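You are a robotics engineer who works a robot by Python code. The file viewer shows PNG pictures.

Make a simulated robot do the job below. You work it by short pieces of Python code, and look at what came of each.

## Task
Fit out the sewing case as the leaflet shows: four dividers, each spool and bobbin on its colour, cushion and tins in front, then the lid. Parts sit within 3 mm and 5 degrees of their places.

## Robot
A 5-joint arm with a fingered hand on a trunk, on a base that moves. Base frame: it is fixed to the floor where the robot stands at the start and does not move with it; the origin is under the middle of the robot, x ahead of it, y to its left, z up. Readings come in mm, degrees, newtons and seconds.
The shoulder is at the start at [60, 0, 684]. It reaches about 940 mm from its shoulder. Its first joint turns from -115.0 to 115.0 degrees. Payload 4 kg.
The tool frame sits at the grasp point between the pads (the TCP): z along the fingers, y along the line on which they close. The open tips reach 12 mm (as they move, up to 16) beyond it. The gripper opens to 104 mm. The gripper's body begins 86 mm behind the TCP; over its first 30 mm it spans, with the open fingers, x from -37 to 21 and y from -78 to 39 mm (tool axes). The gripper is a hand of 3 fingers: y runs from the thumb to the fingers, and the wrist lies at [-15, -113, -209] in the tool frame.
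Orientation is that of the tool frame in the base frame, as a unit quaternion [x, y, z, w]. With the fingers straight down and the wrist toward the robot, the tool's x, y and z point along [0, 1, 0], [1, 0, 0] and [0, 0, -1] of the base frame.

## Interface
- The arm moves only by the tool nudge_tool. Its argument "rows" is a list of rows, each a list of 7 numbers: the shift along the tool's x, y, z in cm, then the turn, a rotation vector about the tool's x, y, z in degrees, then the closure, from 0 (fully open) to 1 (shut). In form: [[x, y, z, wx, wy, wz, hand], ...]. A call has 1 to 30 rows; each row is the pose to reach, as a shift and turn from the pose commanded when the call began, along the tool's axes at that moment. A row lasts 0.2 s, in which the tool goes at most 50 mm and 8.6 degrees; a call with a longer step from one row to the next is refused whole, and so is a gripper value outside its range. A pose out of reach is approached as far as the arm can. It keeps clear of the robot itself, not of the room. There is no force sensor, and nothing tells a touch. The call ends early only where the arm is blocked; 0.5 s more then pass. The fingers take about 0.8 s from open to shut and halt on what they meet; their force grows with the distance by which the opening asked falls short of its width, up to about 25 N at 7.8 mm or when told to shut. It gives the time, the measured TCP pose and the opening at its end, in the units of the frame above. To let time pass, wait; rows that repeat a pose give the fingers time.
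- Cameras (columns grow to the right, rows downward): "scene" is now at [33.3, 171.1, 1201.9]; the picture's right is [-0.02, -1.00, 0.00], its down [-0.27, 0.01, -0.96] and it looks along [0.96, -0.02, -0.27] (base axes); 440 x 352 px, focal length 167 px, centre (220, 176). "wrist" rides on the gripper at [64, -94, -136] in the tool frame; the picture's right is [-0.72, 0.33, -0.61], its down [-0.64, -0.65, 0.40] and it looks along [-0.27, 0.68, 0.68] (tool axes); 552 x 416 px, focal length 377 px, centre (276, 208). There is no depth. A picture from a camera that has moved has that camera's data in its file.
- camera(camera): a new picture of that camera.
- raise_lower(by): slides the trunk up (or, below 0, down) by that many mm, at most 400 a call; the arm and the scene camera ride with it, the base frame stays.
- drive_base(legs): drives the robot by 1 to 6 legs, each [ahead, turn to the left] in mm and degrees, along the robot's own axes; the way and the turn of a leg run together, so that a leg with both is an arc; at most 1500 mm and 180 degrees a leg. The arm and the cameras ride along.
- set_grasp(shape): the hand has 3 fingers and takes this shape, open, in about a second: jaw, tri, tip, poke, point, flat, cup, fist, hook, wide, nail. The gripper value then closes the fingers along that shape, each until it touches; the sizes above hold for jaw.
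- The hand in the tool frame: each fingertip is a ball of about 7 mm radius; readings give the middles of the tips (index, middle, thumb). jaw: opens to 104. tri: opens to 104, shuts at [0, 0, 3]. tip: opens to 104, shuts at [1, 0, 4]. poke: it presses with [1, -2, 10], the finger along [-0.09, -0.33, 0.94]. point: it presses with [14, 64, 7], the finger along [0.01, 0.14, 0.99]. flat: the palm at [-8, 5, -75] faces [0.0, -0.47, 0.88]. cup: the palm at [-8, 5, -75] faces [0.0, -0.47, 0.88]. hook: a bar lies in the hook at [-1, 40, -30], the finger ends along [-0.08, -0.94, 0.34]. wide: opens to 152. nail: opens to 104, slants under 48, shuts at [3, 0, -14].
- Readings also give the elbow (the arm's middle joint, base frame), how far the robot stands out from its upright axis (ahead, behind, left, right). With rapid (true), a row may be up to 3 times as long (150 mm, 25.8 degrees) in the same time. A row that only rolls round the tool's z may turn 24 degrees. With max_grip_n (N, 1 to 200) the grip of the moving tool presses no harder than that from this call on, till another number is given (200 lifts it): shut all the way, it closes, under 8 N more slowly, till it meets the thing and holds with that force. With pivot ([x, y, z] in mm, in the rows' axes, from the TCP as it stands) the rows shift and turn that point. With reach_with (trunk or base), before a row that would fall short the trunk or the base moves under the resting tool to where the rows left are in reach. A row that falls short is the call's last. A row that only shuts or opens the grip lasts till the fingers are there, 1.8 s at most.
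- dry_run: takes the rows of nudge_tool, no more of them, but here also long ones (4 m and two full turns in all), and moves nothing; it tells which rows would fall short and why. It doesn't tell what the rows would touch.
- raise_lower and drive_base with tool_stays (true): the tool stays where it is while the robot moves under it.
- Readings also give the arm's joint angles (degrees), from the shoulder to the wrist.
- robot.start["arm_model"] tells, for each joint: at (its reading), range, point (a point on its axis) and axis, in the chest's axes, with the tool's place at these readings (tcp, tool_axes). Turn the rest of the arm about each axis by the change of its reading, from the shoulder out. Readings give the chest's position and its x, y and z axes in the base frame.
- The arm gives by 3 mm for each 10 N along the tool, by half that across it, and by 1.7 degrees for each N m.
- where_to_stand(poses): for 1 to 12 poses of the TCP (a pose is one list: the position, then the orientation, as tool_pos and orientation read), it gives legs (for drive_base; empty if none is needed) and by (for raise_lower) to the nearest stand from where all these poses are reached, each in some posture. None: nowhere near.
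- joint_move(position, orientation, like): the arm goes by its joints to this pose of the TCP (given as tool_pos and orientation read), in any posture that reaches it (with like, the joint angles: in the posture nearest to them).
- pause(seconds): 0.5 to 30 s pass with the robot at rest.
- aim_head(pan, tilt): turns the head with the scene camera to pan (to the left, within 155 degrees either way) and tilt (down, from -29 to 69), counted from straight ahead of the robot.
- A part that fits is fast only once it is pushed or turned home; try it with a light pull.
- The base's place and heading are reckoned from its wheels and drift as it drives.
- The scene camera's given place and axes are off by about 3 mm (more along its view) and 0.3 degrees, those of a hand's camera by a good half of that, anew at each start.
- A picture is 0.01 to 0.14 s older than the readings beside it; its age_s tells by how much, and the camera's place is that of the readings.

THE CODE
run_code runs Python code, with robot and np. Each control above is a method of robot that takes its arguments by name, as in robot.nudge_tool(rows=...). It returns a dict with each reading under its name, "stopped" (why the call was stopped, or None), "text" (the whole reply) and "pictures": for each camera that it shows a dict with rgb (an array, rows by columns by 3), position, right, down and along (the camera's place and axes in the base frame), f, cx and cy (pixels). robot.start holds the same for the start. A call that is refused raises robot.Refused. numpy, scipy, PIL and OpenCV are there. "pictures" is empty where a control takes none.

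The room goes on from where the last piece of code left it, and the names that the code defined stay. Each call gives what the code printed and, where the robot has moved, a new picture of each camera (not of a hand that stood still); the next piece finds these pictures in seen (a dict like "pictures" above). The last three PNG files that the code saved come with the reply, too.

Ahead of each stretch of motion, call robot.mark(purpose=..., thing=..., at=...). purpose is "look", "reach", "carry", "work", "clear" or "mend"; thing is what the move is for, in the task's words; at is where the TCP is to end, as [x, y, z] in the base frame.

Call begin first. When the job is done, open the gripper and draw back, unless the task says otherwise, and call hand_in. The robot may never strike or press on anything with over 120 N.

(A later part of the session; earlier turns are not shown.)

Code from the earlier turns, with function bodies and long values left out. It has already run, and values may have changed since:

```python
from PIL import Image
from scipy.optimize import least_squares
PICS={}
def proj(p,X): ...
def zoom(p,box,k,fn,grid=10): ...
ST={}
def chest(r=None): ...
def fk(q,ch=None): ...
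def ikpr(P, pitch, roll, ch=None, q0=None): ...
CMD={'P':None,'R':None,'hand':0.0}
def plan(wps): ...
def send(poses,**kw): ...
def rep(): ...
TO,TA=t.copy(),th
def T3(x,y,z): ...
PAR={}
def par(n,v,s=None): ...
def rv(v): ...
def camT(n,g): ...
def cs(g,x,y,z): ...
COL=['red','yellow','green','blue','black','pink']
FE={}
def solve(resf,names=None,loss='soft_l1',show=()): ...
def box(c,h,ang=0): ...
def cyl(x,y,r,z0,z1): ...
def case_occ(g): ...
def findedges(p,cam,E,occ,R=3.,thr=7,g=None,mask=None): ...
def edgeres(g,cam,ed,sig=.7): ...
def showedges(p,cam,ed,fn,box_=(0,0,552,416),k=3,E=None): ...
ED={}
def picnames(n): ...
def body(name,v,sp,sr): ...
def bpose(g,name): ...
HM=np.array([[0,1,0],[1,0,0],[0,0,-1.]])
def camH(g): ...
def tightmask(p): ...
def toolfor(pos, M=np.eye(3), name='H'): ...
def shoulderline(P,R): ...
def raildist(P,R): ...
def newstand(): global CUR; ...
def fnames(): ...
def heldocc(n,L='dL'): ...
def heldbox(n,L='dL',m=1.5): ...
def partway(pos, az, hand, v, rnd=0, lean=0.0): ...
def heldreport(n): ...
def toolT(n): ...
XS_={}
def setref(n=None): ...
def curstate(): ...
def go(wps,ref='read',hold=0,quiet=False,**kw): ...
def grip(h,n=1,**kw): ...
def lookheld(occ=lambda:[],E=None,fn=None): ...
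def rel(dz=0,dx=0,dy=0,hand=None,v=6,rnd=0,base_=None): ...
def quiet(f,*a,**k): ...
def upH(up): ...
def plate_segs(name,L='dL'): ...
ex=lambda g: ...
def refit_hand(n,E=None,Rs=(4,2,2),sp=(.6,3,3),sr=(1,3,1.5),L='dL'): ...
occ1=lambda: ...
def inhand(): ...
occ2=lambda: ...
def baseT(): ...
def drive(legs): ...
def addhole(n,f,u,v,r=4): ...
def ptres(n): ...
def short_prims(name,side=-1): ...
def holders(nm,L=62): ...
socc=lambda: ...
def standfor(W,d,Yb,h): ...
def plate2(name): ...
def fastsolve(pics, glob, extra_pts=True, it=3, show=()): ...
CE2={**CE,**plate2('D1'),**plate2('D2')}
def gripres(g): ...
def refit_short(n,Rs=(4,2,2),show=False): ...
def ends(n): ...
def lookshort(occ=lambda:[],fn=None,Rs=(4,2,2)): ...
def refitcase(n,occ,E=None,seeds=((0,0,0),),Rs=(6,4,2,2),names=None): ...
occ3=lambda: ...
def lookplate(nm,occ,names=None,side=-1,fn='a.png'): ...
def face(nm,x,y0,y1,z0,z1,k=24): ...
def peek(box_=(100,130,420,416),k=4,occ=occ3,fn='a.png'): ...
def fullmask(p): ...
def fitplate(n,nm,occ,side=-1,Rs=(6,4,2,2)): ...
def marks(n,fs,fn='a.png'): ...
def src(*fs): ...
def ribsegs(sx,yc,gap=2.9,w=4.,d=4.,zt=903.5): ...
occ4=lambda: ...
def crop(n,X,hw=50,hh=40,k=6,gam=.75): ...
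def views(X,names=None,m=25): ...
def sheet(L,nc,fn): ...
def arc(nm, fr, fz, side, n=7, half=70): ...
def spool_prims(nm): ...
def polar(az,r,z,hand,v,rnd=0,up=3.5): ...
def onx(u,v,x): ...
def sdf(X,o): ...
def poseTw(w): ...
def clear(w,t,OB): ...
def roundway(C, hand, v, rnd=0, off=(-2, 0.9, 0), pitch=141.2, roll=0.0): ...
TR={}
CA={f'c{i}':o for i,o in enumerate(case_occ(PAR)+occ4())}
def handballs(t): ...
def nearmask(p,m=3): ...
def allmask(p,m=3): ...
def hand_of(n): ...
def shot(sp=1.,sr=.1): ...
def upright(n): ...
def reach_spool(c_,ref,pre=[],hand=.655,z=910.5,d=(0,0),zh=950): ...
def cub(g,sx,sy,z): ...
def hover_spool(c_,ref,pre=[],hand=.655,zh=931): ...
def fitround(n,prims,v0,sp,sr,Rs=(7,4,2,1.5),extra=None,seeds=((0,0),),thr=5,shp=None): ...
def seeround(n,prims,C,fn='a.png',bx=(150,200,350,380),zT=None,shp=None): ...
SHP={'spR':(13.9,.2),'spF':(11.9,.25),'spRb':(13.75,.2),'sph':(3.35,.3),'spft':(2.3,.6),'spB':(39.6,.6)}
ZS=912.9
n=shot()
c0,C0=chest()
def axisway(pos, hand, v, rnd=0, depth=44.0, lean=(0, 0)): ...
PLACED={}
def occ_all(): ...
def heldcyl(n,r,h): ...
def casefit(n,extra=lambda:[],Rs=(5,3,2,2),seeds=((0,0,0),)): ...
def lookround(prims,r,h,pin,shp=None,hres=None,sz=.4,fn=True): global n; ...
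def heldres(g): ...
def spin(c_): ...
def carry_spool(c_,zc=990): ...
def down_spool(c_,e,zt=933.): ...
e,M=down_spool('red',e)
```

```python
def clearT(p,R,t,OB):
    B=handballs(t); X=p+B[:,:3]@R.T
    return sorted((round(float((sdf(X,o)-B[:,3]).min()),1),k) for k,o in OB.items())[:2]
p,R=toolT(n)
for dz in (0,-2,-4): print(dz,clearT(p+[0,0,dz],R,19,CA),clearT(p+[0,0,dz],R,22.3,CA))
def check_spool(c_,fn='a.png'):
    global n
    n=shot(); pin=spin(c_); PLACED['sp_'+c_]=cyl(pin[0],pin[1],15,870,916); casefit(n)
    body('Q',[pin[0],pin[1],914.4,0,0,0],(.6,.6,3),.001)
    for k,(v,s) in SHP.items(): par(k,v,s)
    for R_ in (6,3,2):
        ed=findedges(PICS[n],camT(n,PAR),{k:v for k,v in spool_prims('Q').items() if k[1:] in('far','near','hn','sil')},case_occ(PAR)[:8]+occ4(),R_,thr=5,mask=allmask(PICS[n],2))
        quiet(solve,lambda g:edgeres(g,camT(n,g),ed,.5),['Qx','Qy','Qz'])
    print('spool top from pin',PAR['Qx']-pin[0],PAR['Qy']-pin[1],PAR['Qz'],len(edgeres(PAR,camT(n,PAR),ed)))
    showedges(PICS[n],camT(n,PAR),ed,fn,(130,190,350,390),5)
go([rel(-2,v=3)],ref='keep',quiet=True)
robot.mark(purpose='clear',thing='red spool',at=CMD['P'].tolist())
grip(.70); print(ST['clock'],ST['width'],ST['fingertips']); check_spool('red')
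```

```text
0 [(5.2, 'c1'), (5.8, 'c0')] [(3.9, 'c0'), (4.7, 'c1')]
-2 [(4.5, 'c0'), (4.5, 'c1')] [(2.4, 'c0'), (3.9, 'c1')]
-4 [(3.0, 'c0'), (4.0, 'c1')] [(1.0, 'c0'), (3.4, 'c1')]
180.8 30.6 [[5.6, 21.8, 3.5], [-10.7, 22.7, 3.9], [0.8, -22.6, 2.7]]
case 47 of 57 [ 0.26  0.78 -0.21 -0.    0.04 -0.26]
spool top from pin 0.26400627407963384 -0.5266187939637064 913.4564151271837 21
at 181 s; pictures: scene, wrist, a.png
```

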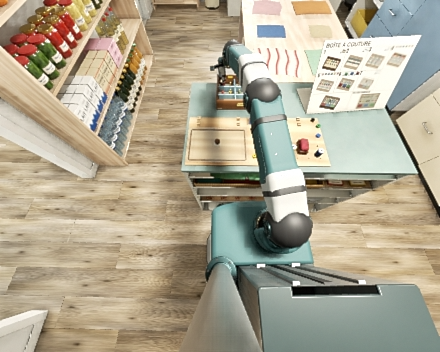

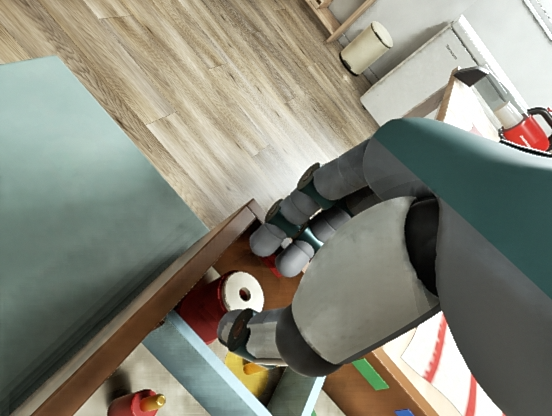

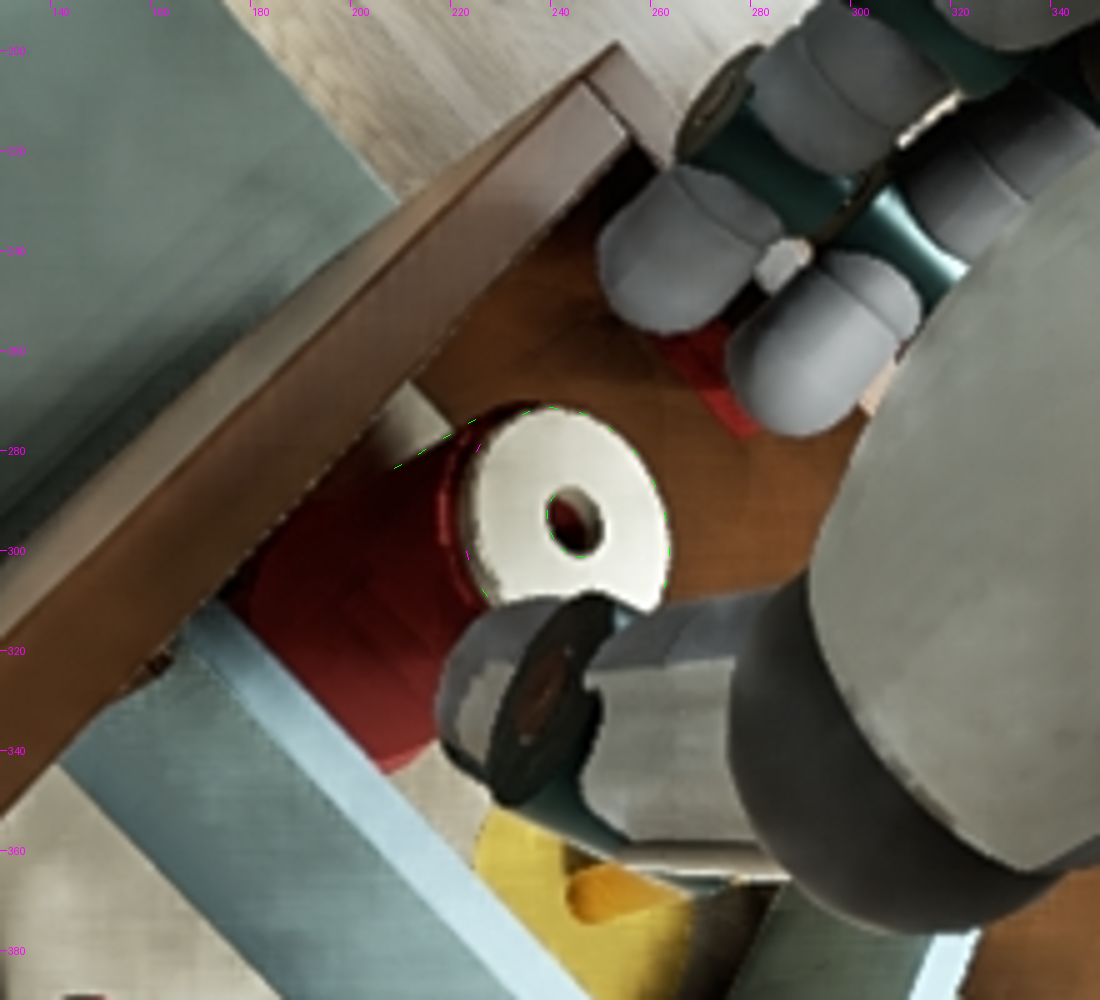

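```python
a=np.array(zoom(PICS['wB'],(70,235,190,345),6,None,10)); b=np.array(zoom(PICS['wX'],(360,300,480,410),6,None,10))
c=np.array(zoom(PICS['xA'],(15,105,155,235),5,None,10).resize((720,660)));
Image.fromarray(np.hstack([a,b])).save('a.png')
Image.fromarray(np.hstack([np.array(zoom(PICS['xA'],(15,105,160,235),5,None,10)),np.array(zoom(PICS['xB'],(15,185,160,315),5,None,10))])).save('b.png')
```

```text
at 181 s; pictures: a.png, b.png
```

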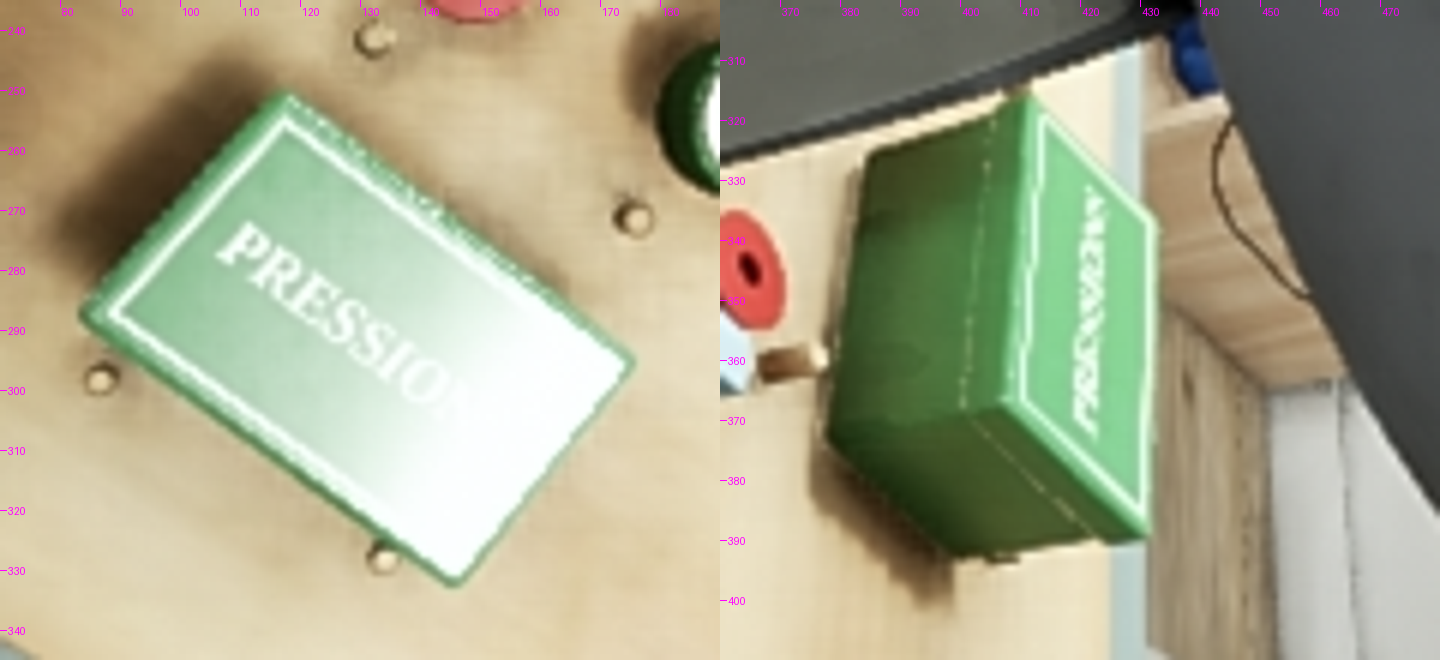

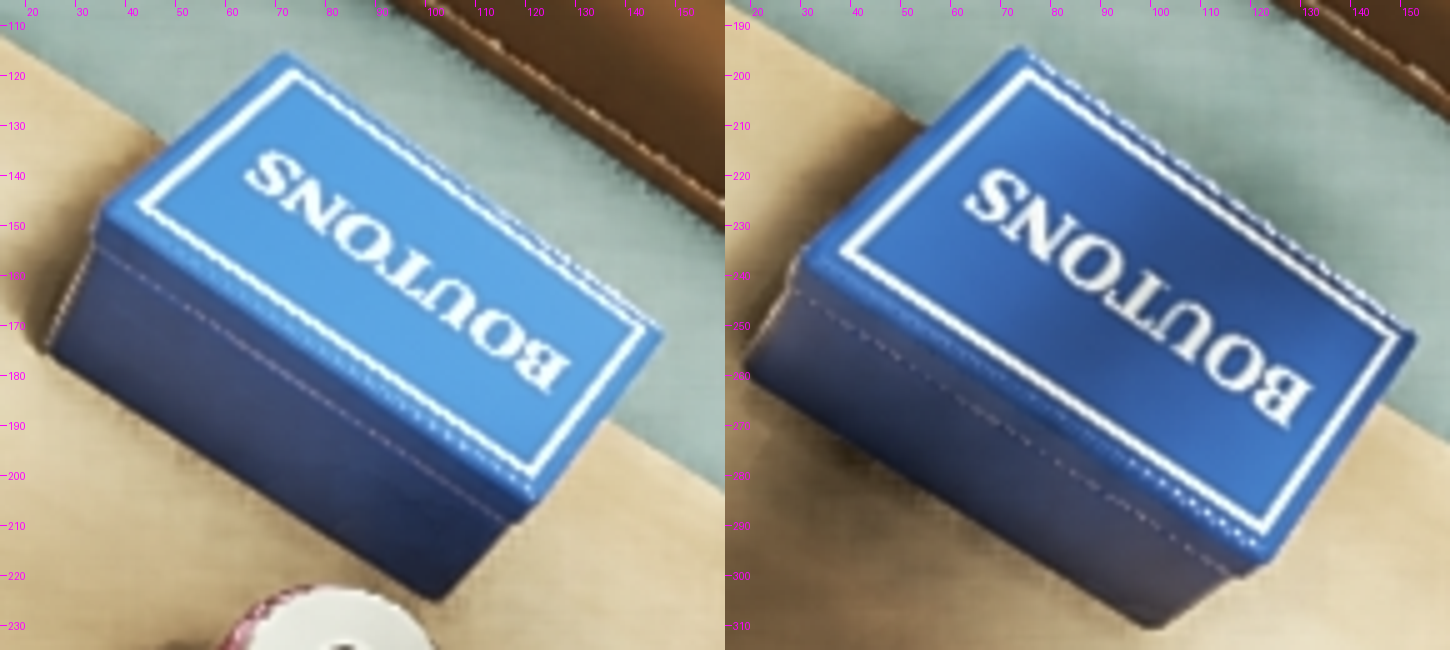

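```python
for k,v in (('tfW',17),('tfL',29.5),('tW',20.5),('tL',33.5),('tbW',19.5),('tbL',32.5),('tH',44)): par(k,v,3)
body('TB',[267,-351,912,0,0,-2.5],(5,5,5),(.001,.001,5)); body('TG',[87,-397,912,0,0,-2.5],(5,5,5),(.001,.001,5))
def tp(g,nm,kind,sx,sy):
    o,M=bpose(g,nm); v={'f':(g['tfW'],g['tfL'],0),'o':(g['tW'],g['tL'],-.7),'b':(g['tbW'],g['tbL'],-g['tH'])}[kind]; return o+M@np.array([sx*v[0],sy*v[1],v[2]])
TO_=[]
def addt(n_,nm,org,k,dx,L):
    for kind,sx,sy,x,y in L: TO_.append((n_,nm,kind,sx,sy,np.array([org[0]+(x-dx)/k,org[1]+y/k])))
addt('xA','TB',(15,105),5,0,[('f',1,1,294,74),('f',1,-1,640,329),('f',-1,-1,531,474),('f',-1,1,142,205),('o',1,1,285,50),('o',1,-1,667,335),('b',-1,1,48,353),('b',-1,-1,438,604)])
addt('xB','TB',(15,185),5,725,[('f',1,1,1028,73),('f',1,-1,1395,338),('f',-1,-1,1263,529),('f',-1,1,846,251),('o',1,1,1020,44),('o',1,-1,1419,340),('b',-1,1,744,371),('b',-1,-1,1155,632)])
addt('wB','TG',(70,235),6,0,[('f',1,1,286,120),('f',-1,1,111,313),('o',1,1,284,88),('o',1,-1,638,362),('o',-1,-1,456,591),('o',-1,1,77,314)])
addt('wX','TG',(360,300),6,720,[('f',1,-1,1041,113),('f',-1,-1,1149,222),('f',-1,1,1141,513),('f',1,1,1021,396)])
solve(lambda g:np.r_[np.concatenate([(proj(camT(n_,g),tp(g,nm,kind,sx,sy))[0]-uv)/.5 for n_,nm,kind,sx,sy,uv in TO_]),(g['TBz']-g['TGz'])/.3,(g['TBz']-g['tH']-868.8)/.7],['TBx','TBy','TBz','TBc','TGx','TGy','TGz','TGc','tfW','tfL','tW','tL','tbW','tbL','tH'],show='all')
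for k,nm in (('tb','TB'),('tg','TG')): TR[k]=box((PAR[nm+'x'],PAR[nm+'y'],(PAR[nm+'z']+868)/2),(PAR['tW'],PAR['tL'],(PAR[nm+'z']-868)/2),PAR[nm+'c'])
TR['cu']=box((110.1,-551.3,889),(32.7,20.2,21),-6.2); TR.pop('sp_red')
T2=dict(TR)
for c_ in COL[1:]:
    T2.pop('sp_'+c_)
    for pi in (140,143.5):
        w=roundway((PAR['sp_'+c_+'x'],PAR['sp_'+c_+'y'],910),.6,10,off=(-2.3,1.6,0),pitch=pi); print(c_,pi,poseTw(w)[2],clear(w,25,T2)[:2],clear(w,22.5,T2)[:2])
```

```text
n 54 rms 0.79 | TBx=268.26(0.28) TBy=-348.96(0.09) TBz=910.23(0.40) TBc=-4.26(0.15) TGx=85.74(0.18) TGy=-394.66(0.18) TGz=910.09(0.32) TGc=-3.52(0.25) tfW=17.22(0.12) tfL=30.32(0.12) tW=20.31(0.17) tL=33.65(0.15) tbW=19.42(0.44) tbL=32.47(0.19) tH=41.44(0.74)
yellow 140 [ 26.09   8.5  148.08 -16.58   0.  ] [(7.7, 'cu', 1), (10.9, 'sp_black', 0)] [(8.3, 'cu', 1), (11.9, 'sp_black', 0)]
yellow 143.5 [ 26.09   8.53 145.73 -10.76   0.  ] [(6.8, 'cu', 1), (10.2, 'sp_black', 0)] [(7.4, 'cu', 1), (11.0, 'sp_black', 0)]
green 140 [ 14.02  12.29 142.24 -14.53   0.  ] [(3.7, 'tg', 2), (24.7, 'bo_pink', 0)] [(5.8, 'tg', 2), (25.0, 'sp_black', 1)]
green 143.5 [ 14.02  12.43 139.85  -8.77   0.  ] [(5.1, 'tg', 2), (23.6, 'bo_pink', 0)] [(7.0, 'tg', 2), (24.9, 'bo_pink', 0)]
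blue 140 [ 41.56  13.68 140.02 -13.7    0.  ] [(28.6, 'cu', 2), (71.4, 'bo_blue', 0)] [(28.6, 'cu', 2), (73.1, 'bo_blue', 0)]
blue 143.5 [ 41.56  13.86 137.6   -7.96   0.  ] [(28.7, 'cu', 2), (69.9, 'bo_blue', 0)] [(28.8, 'cu', 2), (71.8, 'bo_blue', 0)]
black 140 [ 21.05  13.71 139.96 -13.67   0.  ] [(30.7, 'tg', 2), (37.8, 'cu', 1)] [(31.8, 'tg', 2), (37.5, 'cu', 1)]
black 143.5 [ 21.05  13.9  137.54  -7.94   0.  ] [(31.9, 'tg', 2), (37.8, 'cu', 1)] [(33.2, 'tg', 2), (37.5, 'cu', 1)]
pink 140 [  6.1   18.32 132.35 -10.67   0.  ] [(2.4, 'tb', 1), (29.0, 'bo_red', 2)] [(3.8, 'tb', 1), (30.9, 'bo_red', 2)]
pink 143.5 [  6.1   18.63 129.85  -4.98   0.  ] [(0.6, 'tb', 1), (29.9, 'bo_red', 2)] [(2.2, 'tb', 1), (31.6, 'bo_pink', 1)]
at 181 s; pictures: none, as the robot has not moved
```

```python
def gos(wps,hand,zopen,ref='keep',hold=1,**kw):
    # like go, the opening changing in one step once the TCP is above zopen
    if ref=='read': setref()
    elif ref!='keep': setref(ref)
    poses,qs=plan(wps); h=CMD['hand']; out=[]
    for P,R,_ in poses:
        if P[2]>zopen: h=hand
        out.append((P,R,h))
    r=send(out+[out[-1]]*hold,**kw); XS_['pr']=(wps[-1][1],wps[-1][2]); rep(); return r
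OFF=np.array([1.6,-2.3,2.8])
def fetch_spool(c_,pitch=140.5,hand=.655,zh=930):
    global n
    X,Y=PAR['sp_'+c_+'x'],PAR['sp_'+c_+'y']; robot.mark(purpose='reach',thing=c_+' spool',at=T3(X,Y,910).tolist())
    setref(n); R=lambda z,v,rnd=0:roundway((X,Y,z),hand,v,rnd,off=(OFF[1],OFF[0],0),pitch=pitch)
    gos([rel(975-CMD['P'][2],v=25,rnd=25),R(970,45,30),R(zh,20)],hand,950)
    n=shot(); d,RH=seeround(n,spool_prims,(X,Y,ZS)); e=d-RH@OFF; print('to go',e); return e
e=fetch_spool('yellow',143.3)
```

```text
t 184.7 P [608.1 -46.4 930.6] err [-0.5  -1.21  0.59] rot err [ 0.09  0.01 -0.02] w 35.4 q [ 26.    4.8 144.9  -6.4   0. ] chest [208.2, 143.7, 1093.5] base [207.2, 141.4, -4.6]
fit 40 of 42 [  0.34  -1.63 -17.42   0.19  -0.41] sd [0.31 0.21 0.47 0.21 0.25] shape [13.81 11.92 13.84  3.29  2.47 39.53]
to go [ -0.98   1.2  -20.21]
at 185 s; pictures: scene, wrist, a.png
```

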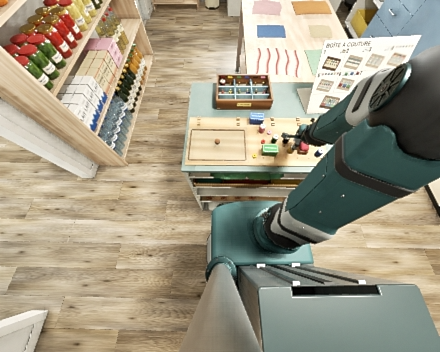

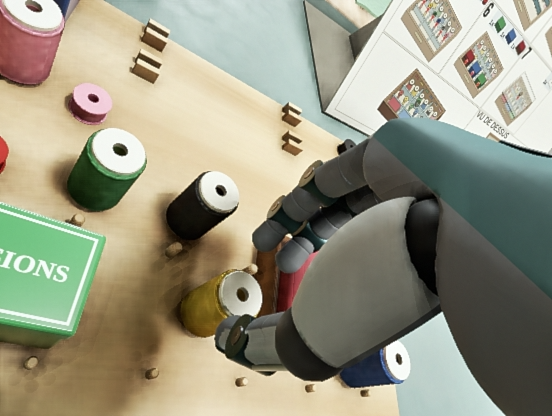

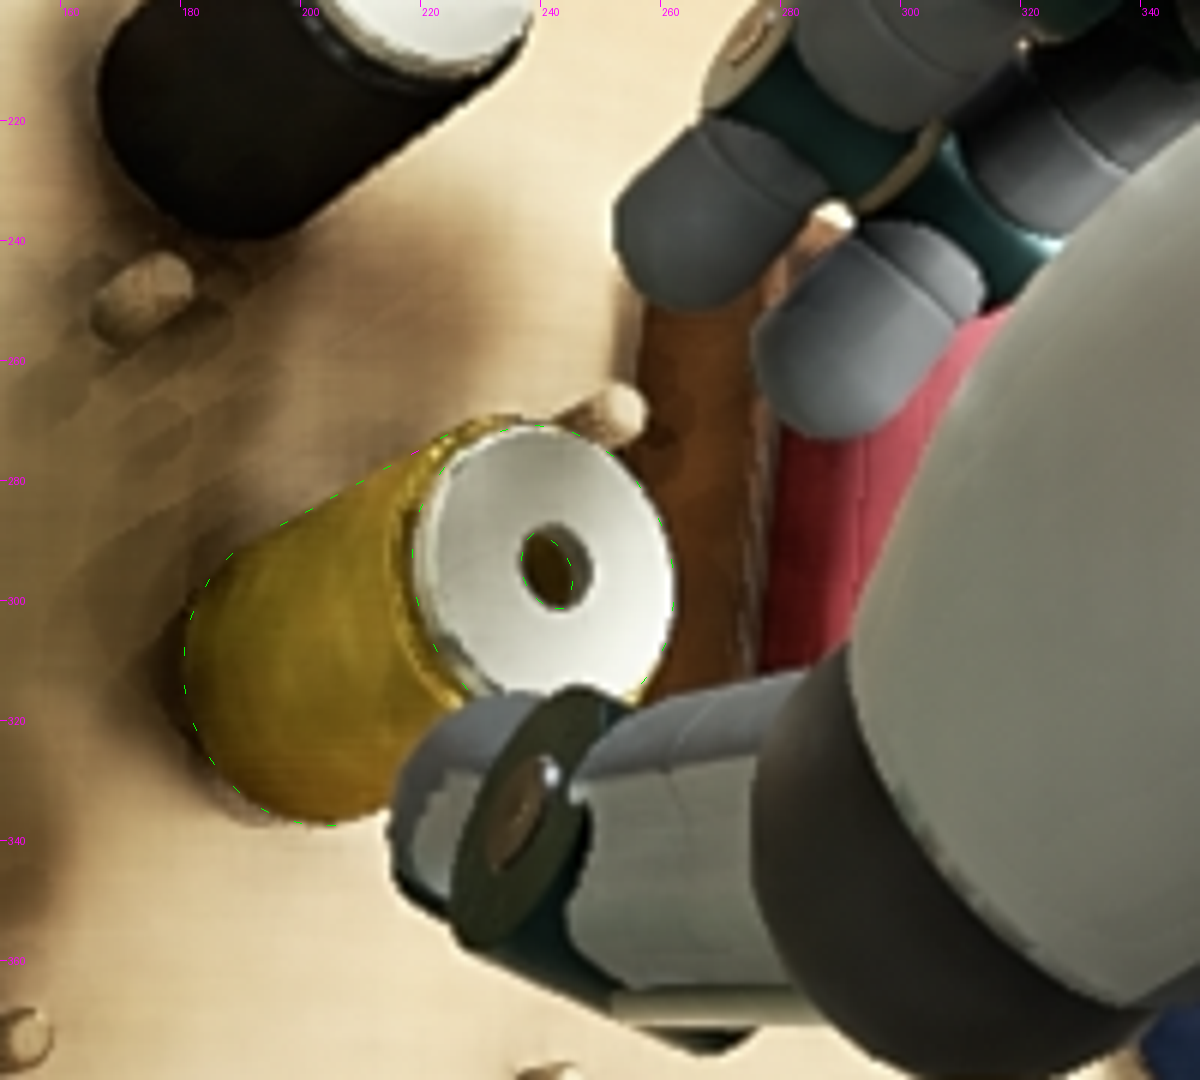

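```python
def take_spool(c_,e):
    global n
    go([rel(-4,dx=e[0],dy=e[1],v=4,rnd=2),rel(e[2],dx=e[0],dy=e[1],v=8)],ref='keep',hold=1,quiet=True)
    n=shot(); d,RH=seeround(n,spool_prims,(PAR['sp_'+c_+'x'],PAR['sp_'+c_+'y'],ZS),fn=None); e2=d-RH@OFF; print('left',e2)
    assert np.abs(e2).max()<1.8
    h0=inhand(); grip(1.0,max_grip_n=10); print(ST['clock'],ST['width'],ST['fingertips']); assert 18<ST['width']<27
    n=shot(); fitround(n,spool_prims,h0,(1.5,1.5,.5),(2,2,.001),Rs=(5,3,2,1.5),extra=heldres)
    assert np.abs(inhand()-h0).max()<4.5
take_spool('yellow',e); e,M=carry_spool('yellow')
```

```text
fit 37 of 42 [ 1.58 -2.39  2.43  0.13 -0.2 ] sd [0.34 0.24 0.46 0.22 0.25] shape [13.91 11.88 13.84  3.32  2.53 39.86]
left [-0.06 -0.08 -0.37]
186.9 21.7 [[5.6, 17.8, 4.1], [-10.8, 17.0, 5.2], [-0.1, -19.3, 3.1]]
fit 33 of 35 [ 0.41 -2.62  2.33  0.22  0.31] sd [0.32 0.23 0.41 0.45 0.6 ] shape [13.9  11.86 13.76  3.31  2.45 39.56]
t 191.2 P [1058.   182.9  952.6] err [ 0.18 -0.36  0.85] rot err [-0.19 -0.1   0.15] w 21.7 q [-6.7 64.8 38.1 39.7 -0.6] chest [208.3, 143.7, 1093.4] base [207.2, 141.4, -4.6]
fit 35 of 37 [ 1.05 -3.28  2.67  0.59  0.9 ] sd [0.29 0.21 0.35 0.46 0.63] shape [14.08 11.8  13.8   3.29  2.69 39.53]
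case 105 of 120 [-0.01 -0.77  0.9   0.03  0.03 -0.29]
underside from pin top [-0.88 -0.66  8.91] lean [ 0.64 -0.19] TCP [ 511.09 -217.14  953.3 ]
at 191 s; pictures: scene, wrist, a.png, b.png
```

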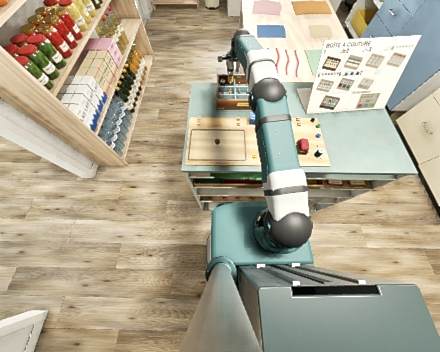

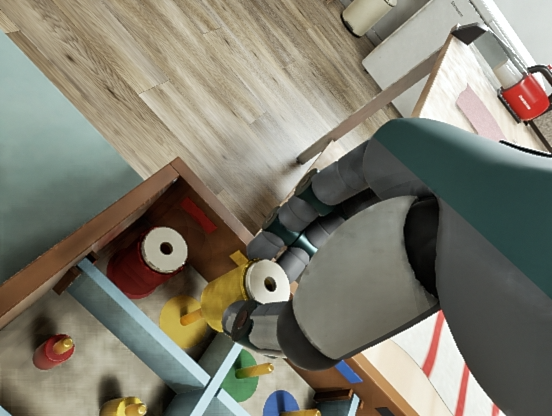

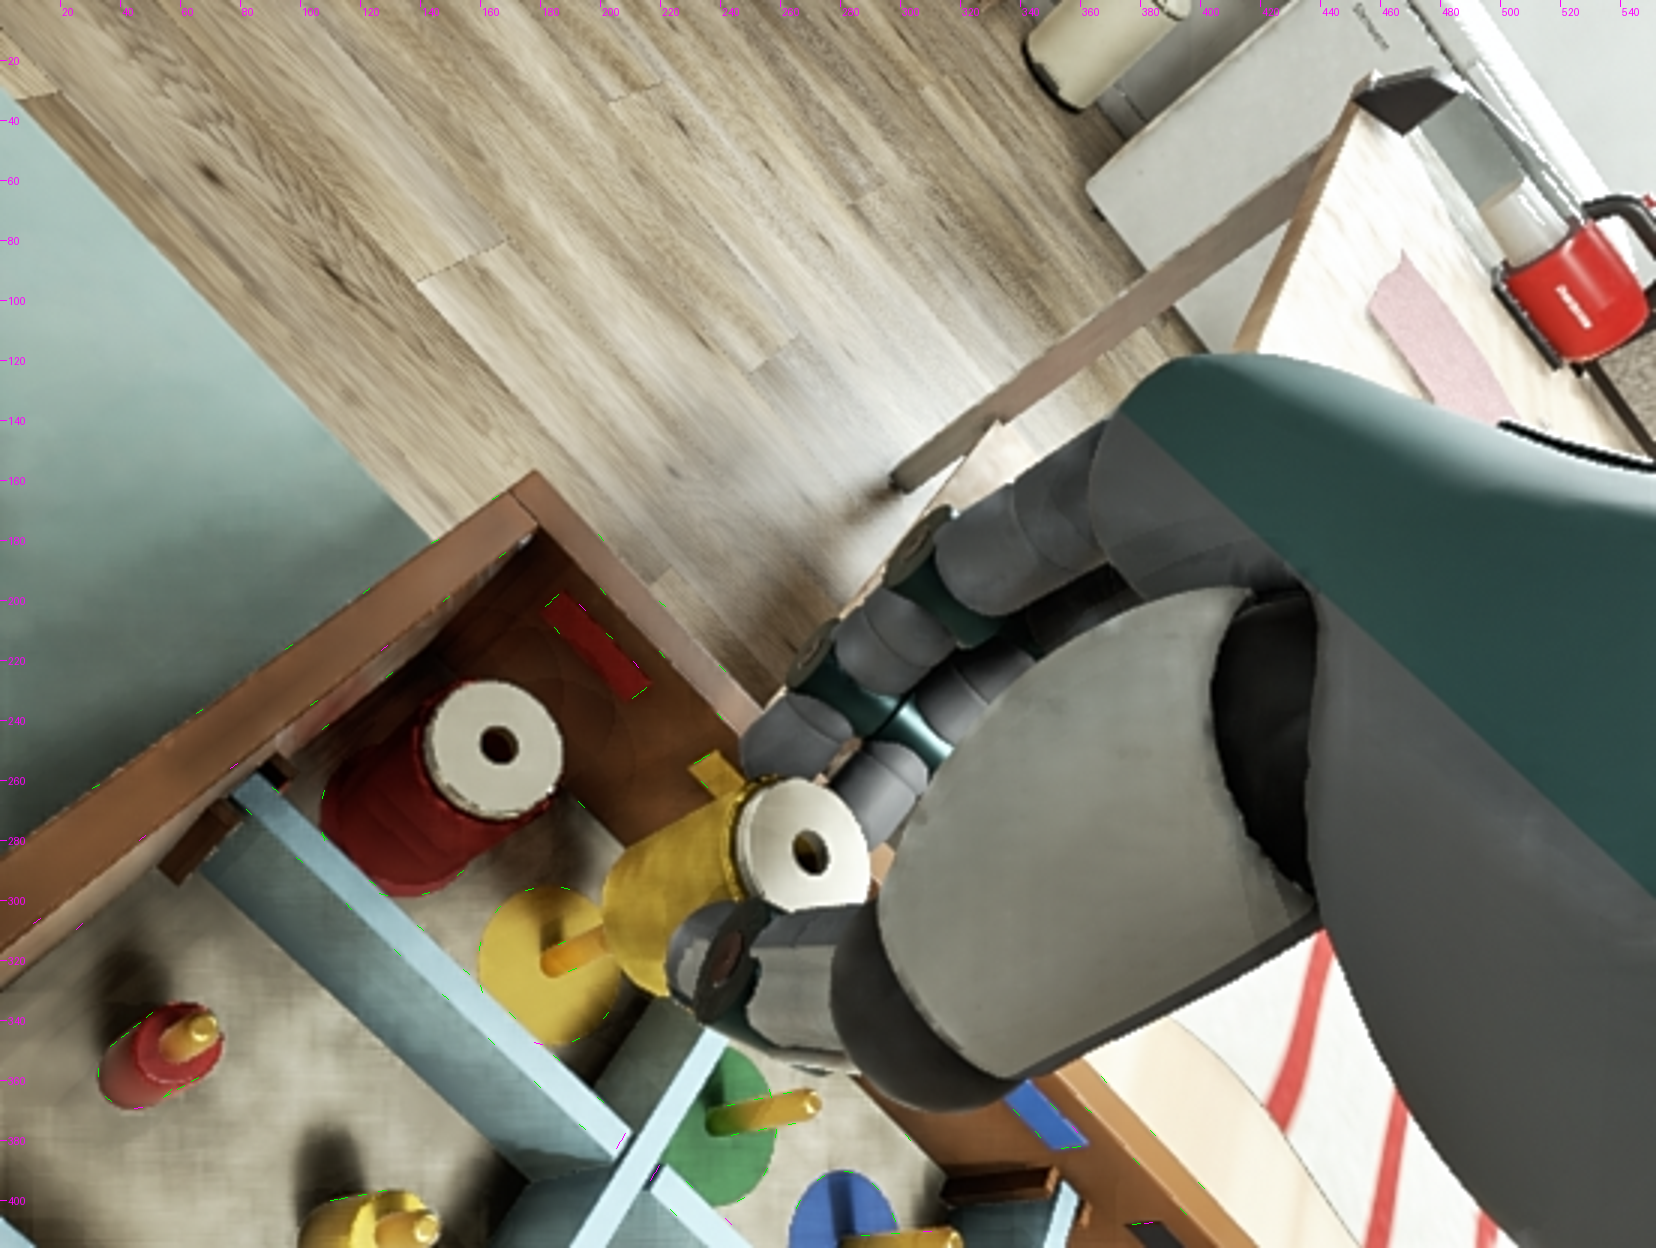

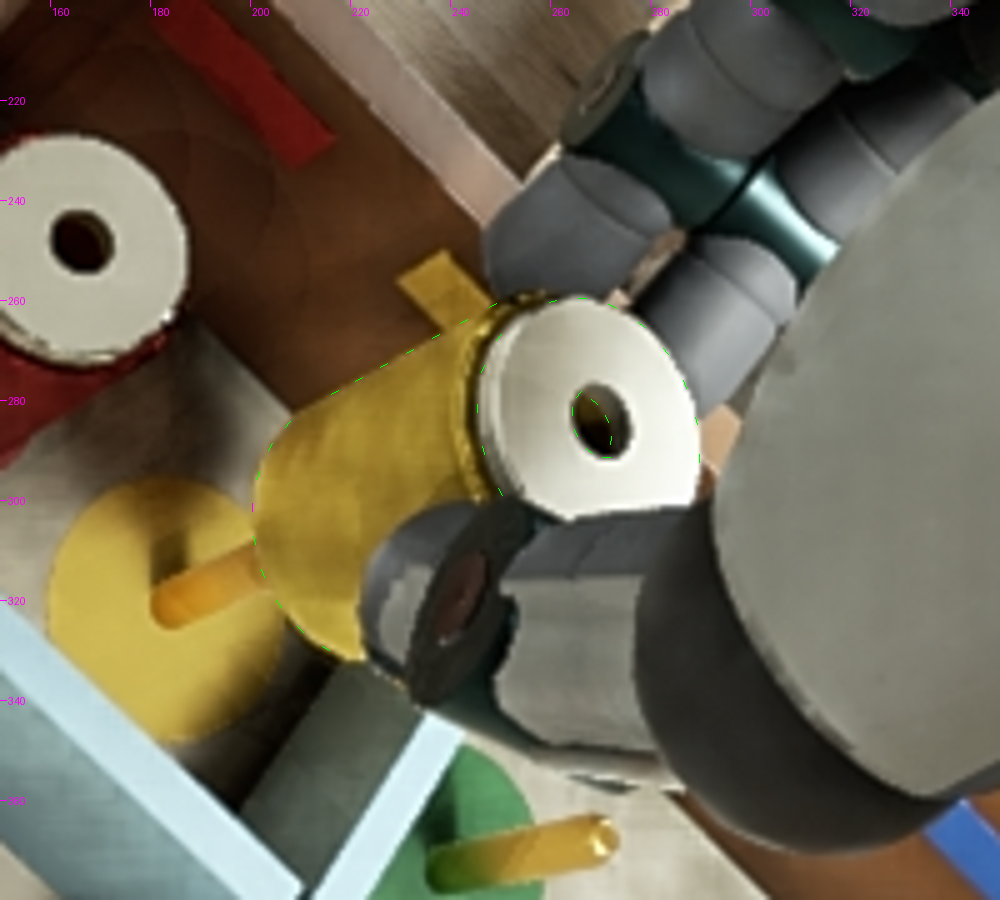

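```python
def set_spool(c_,e):
    p,R=toolT(n); p=p-[e[0],e[1],0]
    zt=min(z for z in np.arange(926,940,.25) if clearT(np.r_[p[:2],z],R,22.6,CA)[0][0]>=1.4); print('release at',zt)
    h0=inhand(); e,M=down_spool(c_,e,zt)
    assert np.hypot(e[0],e[1])<1.6 and e[2]<-7 and np.abs(inhand()-h0).max()<2.5
    robot.mark(purpose='clear',thing=c_+' spool',at=CMD['P'].tolist())
    grip(.70); check_spool(c_,'b.png')
set_spool('yellow',e)
```

```text
release at 933.75
t 192.4 P [1060.   183.7  933.1] err [ 1.23 -0.12  0.91] rot err [-0.26 -0.02  0.12] w 21.7 q [-6.7 66.9 37.4 38.4 -0.6] chest [208.3, 143.7, 1093.5] base [207.2, 141.4, -4.6]
fit 36 of 37 [ 0.95 -3.32  2.85  1.16  1.98] sd [0.29 0.21 0.35 0.47 0.64] shape [13.91 11.82 13.79  3.29  2.71 39.53]
case 89 of 102 [ 0.25 -0.05  0.9   0.04 -0.   -0.27]
underside from pin top [  0.36   0.29 -11.54] lean [ 1.89 -0.57] TCP [ 513.38 -216.43  932.65]
case 87 of 98 [ 0.78  0.52  0.64  0.02 -0.01 -0.31]
spool top from pin -0.18228268123914404 -0.40481278063265336 914.6181426643275 25
at 194 s; pictures: scene, wrist, a.png, b.png
```

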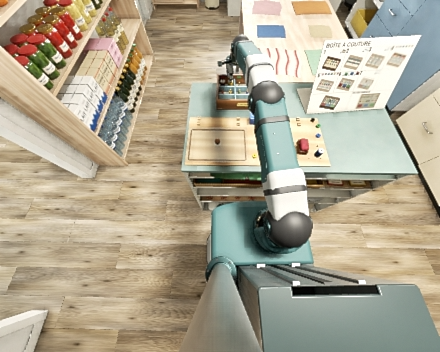

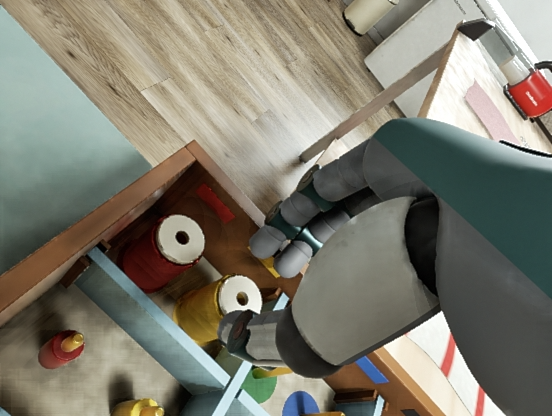

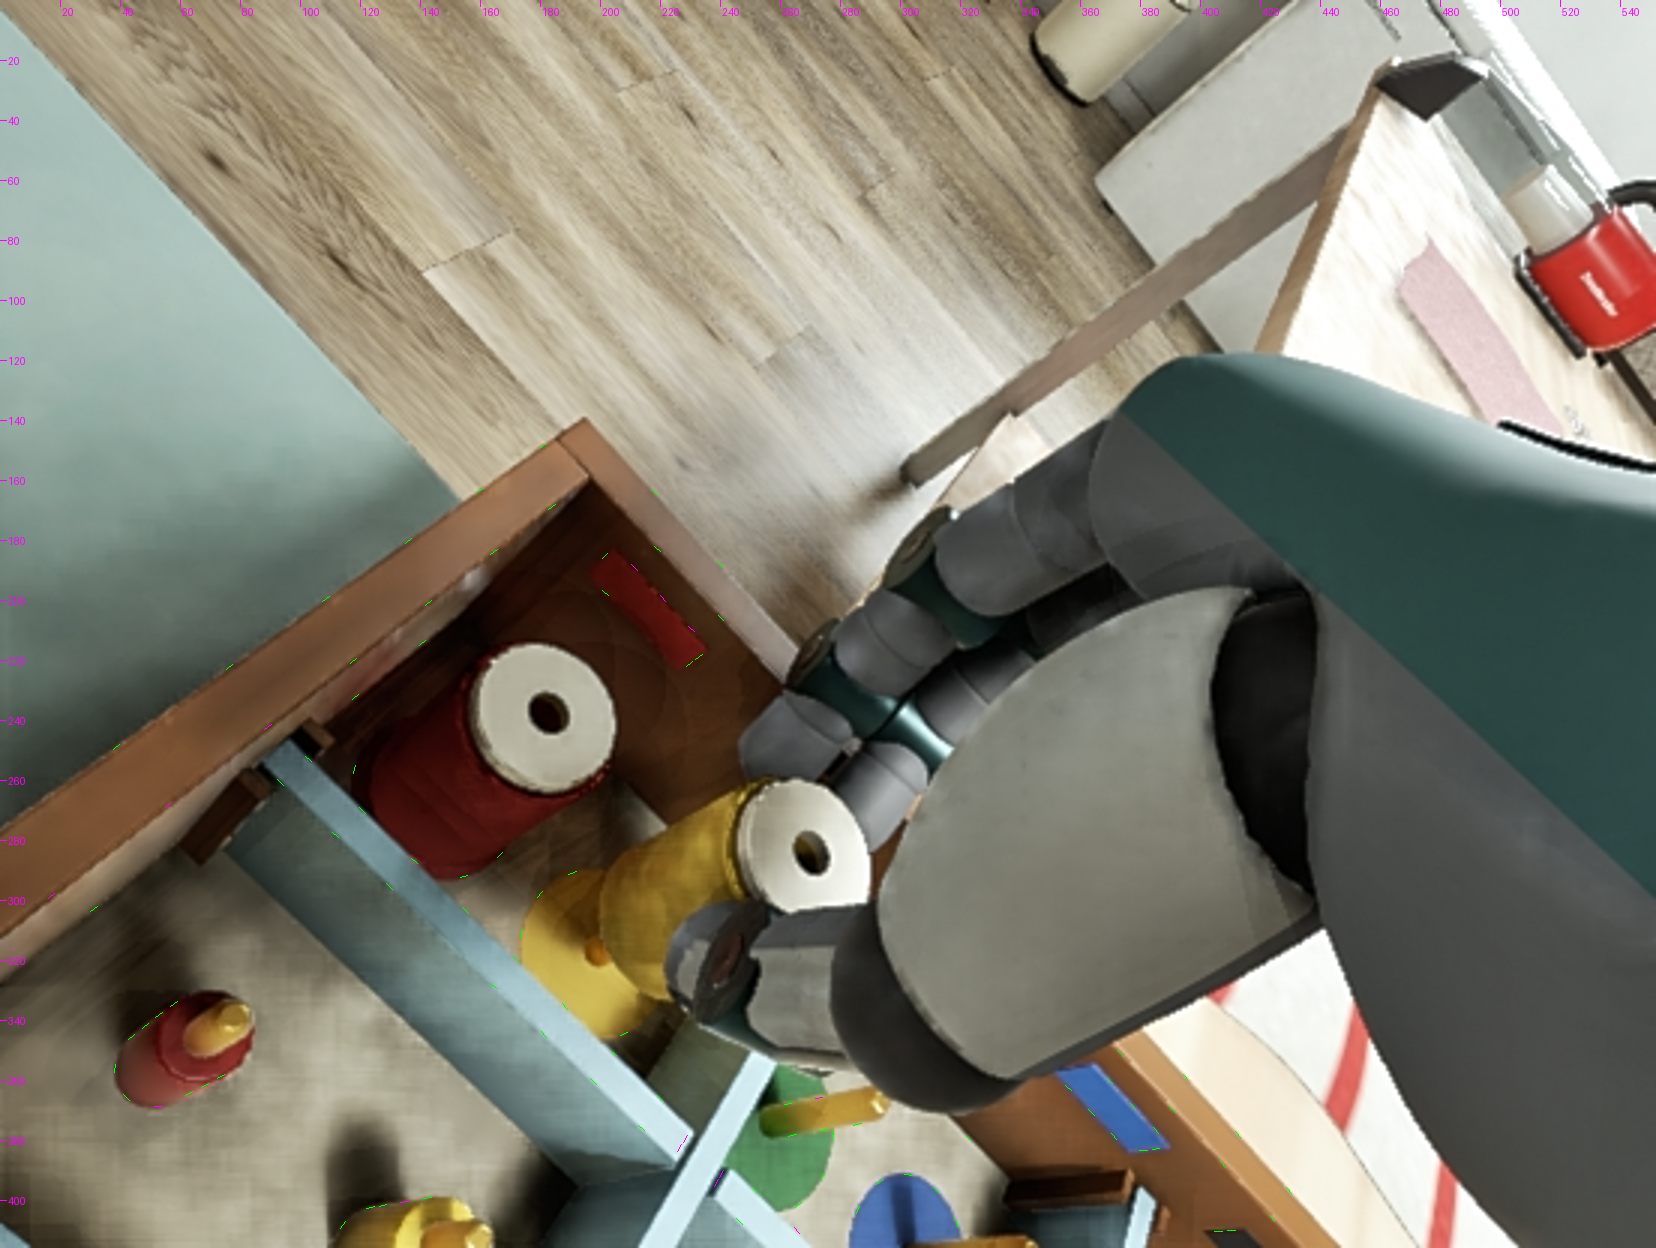

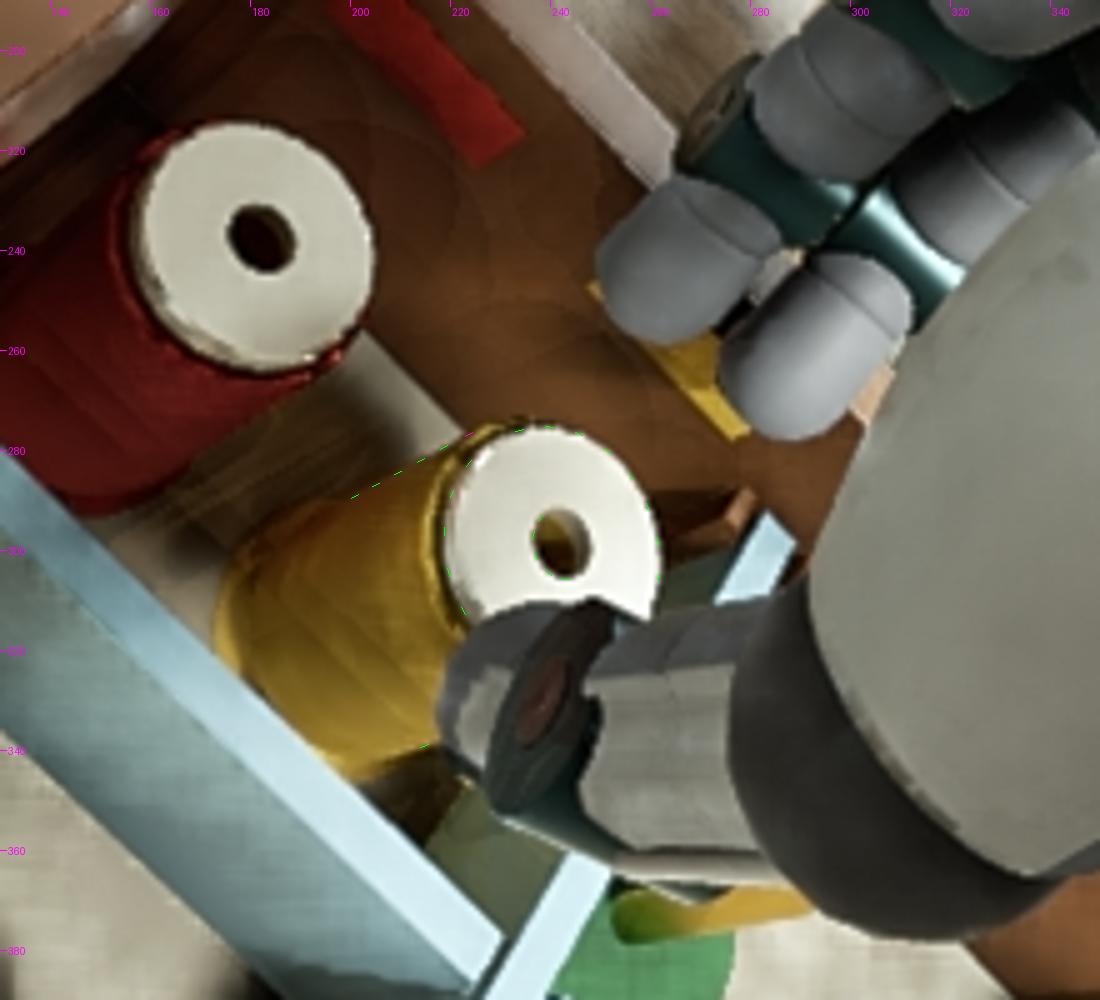

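```python
e=fetch_spool('green',140.5); assert np.hypot(e[0],e[1])<4
take_spool('green',e); e,M=carry_spool('green')
```

```text
t 197.0 P [671.1  19.2 928.4] err [ 0.58 -0.52 -1.53] rot err [-0.1  -0.09  0.  ] w 36.7 q [ 14.    8.9 141.3  -9.7  -0.1] chest [208.4, 143.6, 1093.5] base [207.2, 141.4, -4.6]
fit 39 of 40 [  0.54  -1.67 -16.4    0.08   2.66] sd [0.31 0.21 0.46 0.21 0.25] shape [13.82 11.82 13.73  3.21  2.34 39.46]
to go [ -0.04   0.63 -19.23]
fit 38 of 40 [ 0.7  -1.75  1.91  0.08  2.64] sd [0.34 0.24 0.46 0.22 0.26] shape [13.78 11.86 13.7   3.2   2.35 39.2 ]
left [-0.72  0.72 -0.93]
199.1 23.5 [[5.7, 17.4, 4.0], [-11.0, 17.5, 3.9], [-0.1, -17.8, 2.8]]
fit 36 of 37 [ 1.13 -2.33  1.78  0.95  2.89] sd [0.33 0.23 0.41 0.44 0.62] shape [13.86 11.72 13.73  3.26  2.65 39.83]
t 202.5 P [1053.   134.1  952.2] err [ 1.15 -0.23 -0.01] rot err [-0.02  0.14  0.21] w 21.4 q [-3.2 60.4 47.3 32.6 -1.6] chest [208.5, 143.7, 1093.4] base [207.2, 141.4, -4.6]
fit 36 of 37 [ 1.55 -2.57  1.77 -2.07  2.77] sd [0.29 0.2  0.35 0.43 0.66] shape [13.89 11.79 13.68  3.33  2.64 39.45]
case 123 of 139 [-0.73  0.32  0.38  0.06  0.12 -0.29]
underside from pin top [ 0.67 -1.66  7.49] lean [-0.14  3.05] TCP [ 511.84 -265.31  952.63]
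at 203 s; pictures: scene, wrist, a.png, b.png
```

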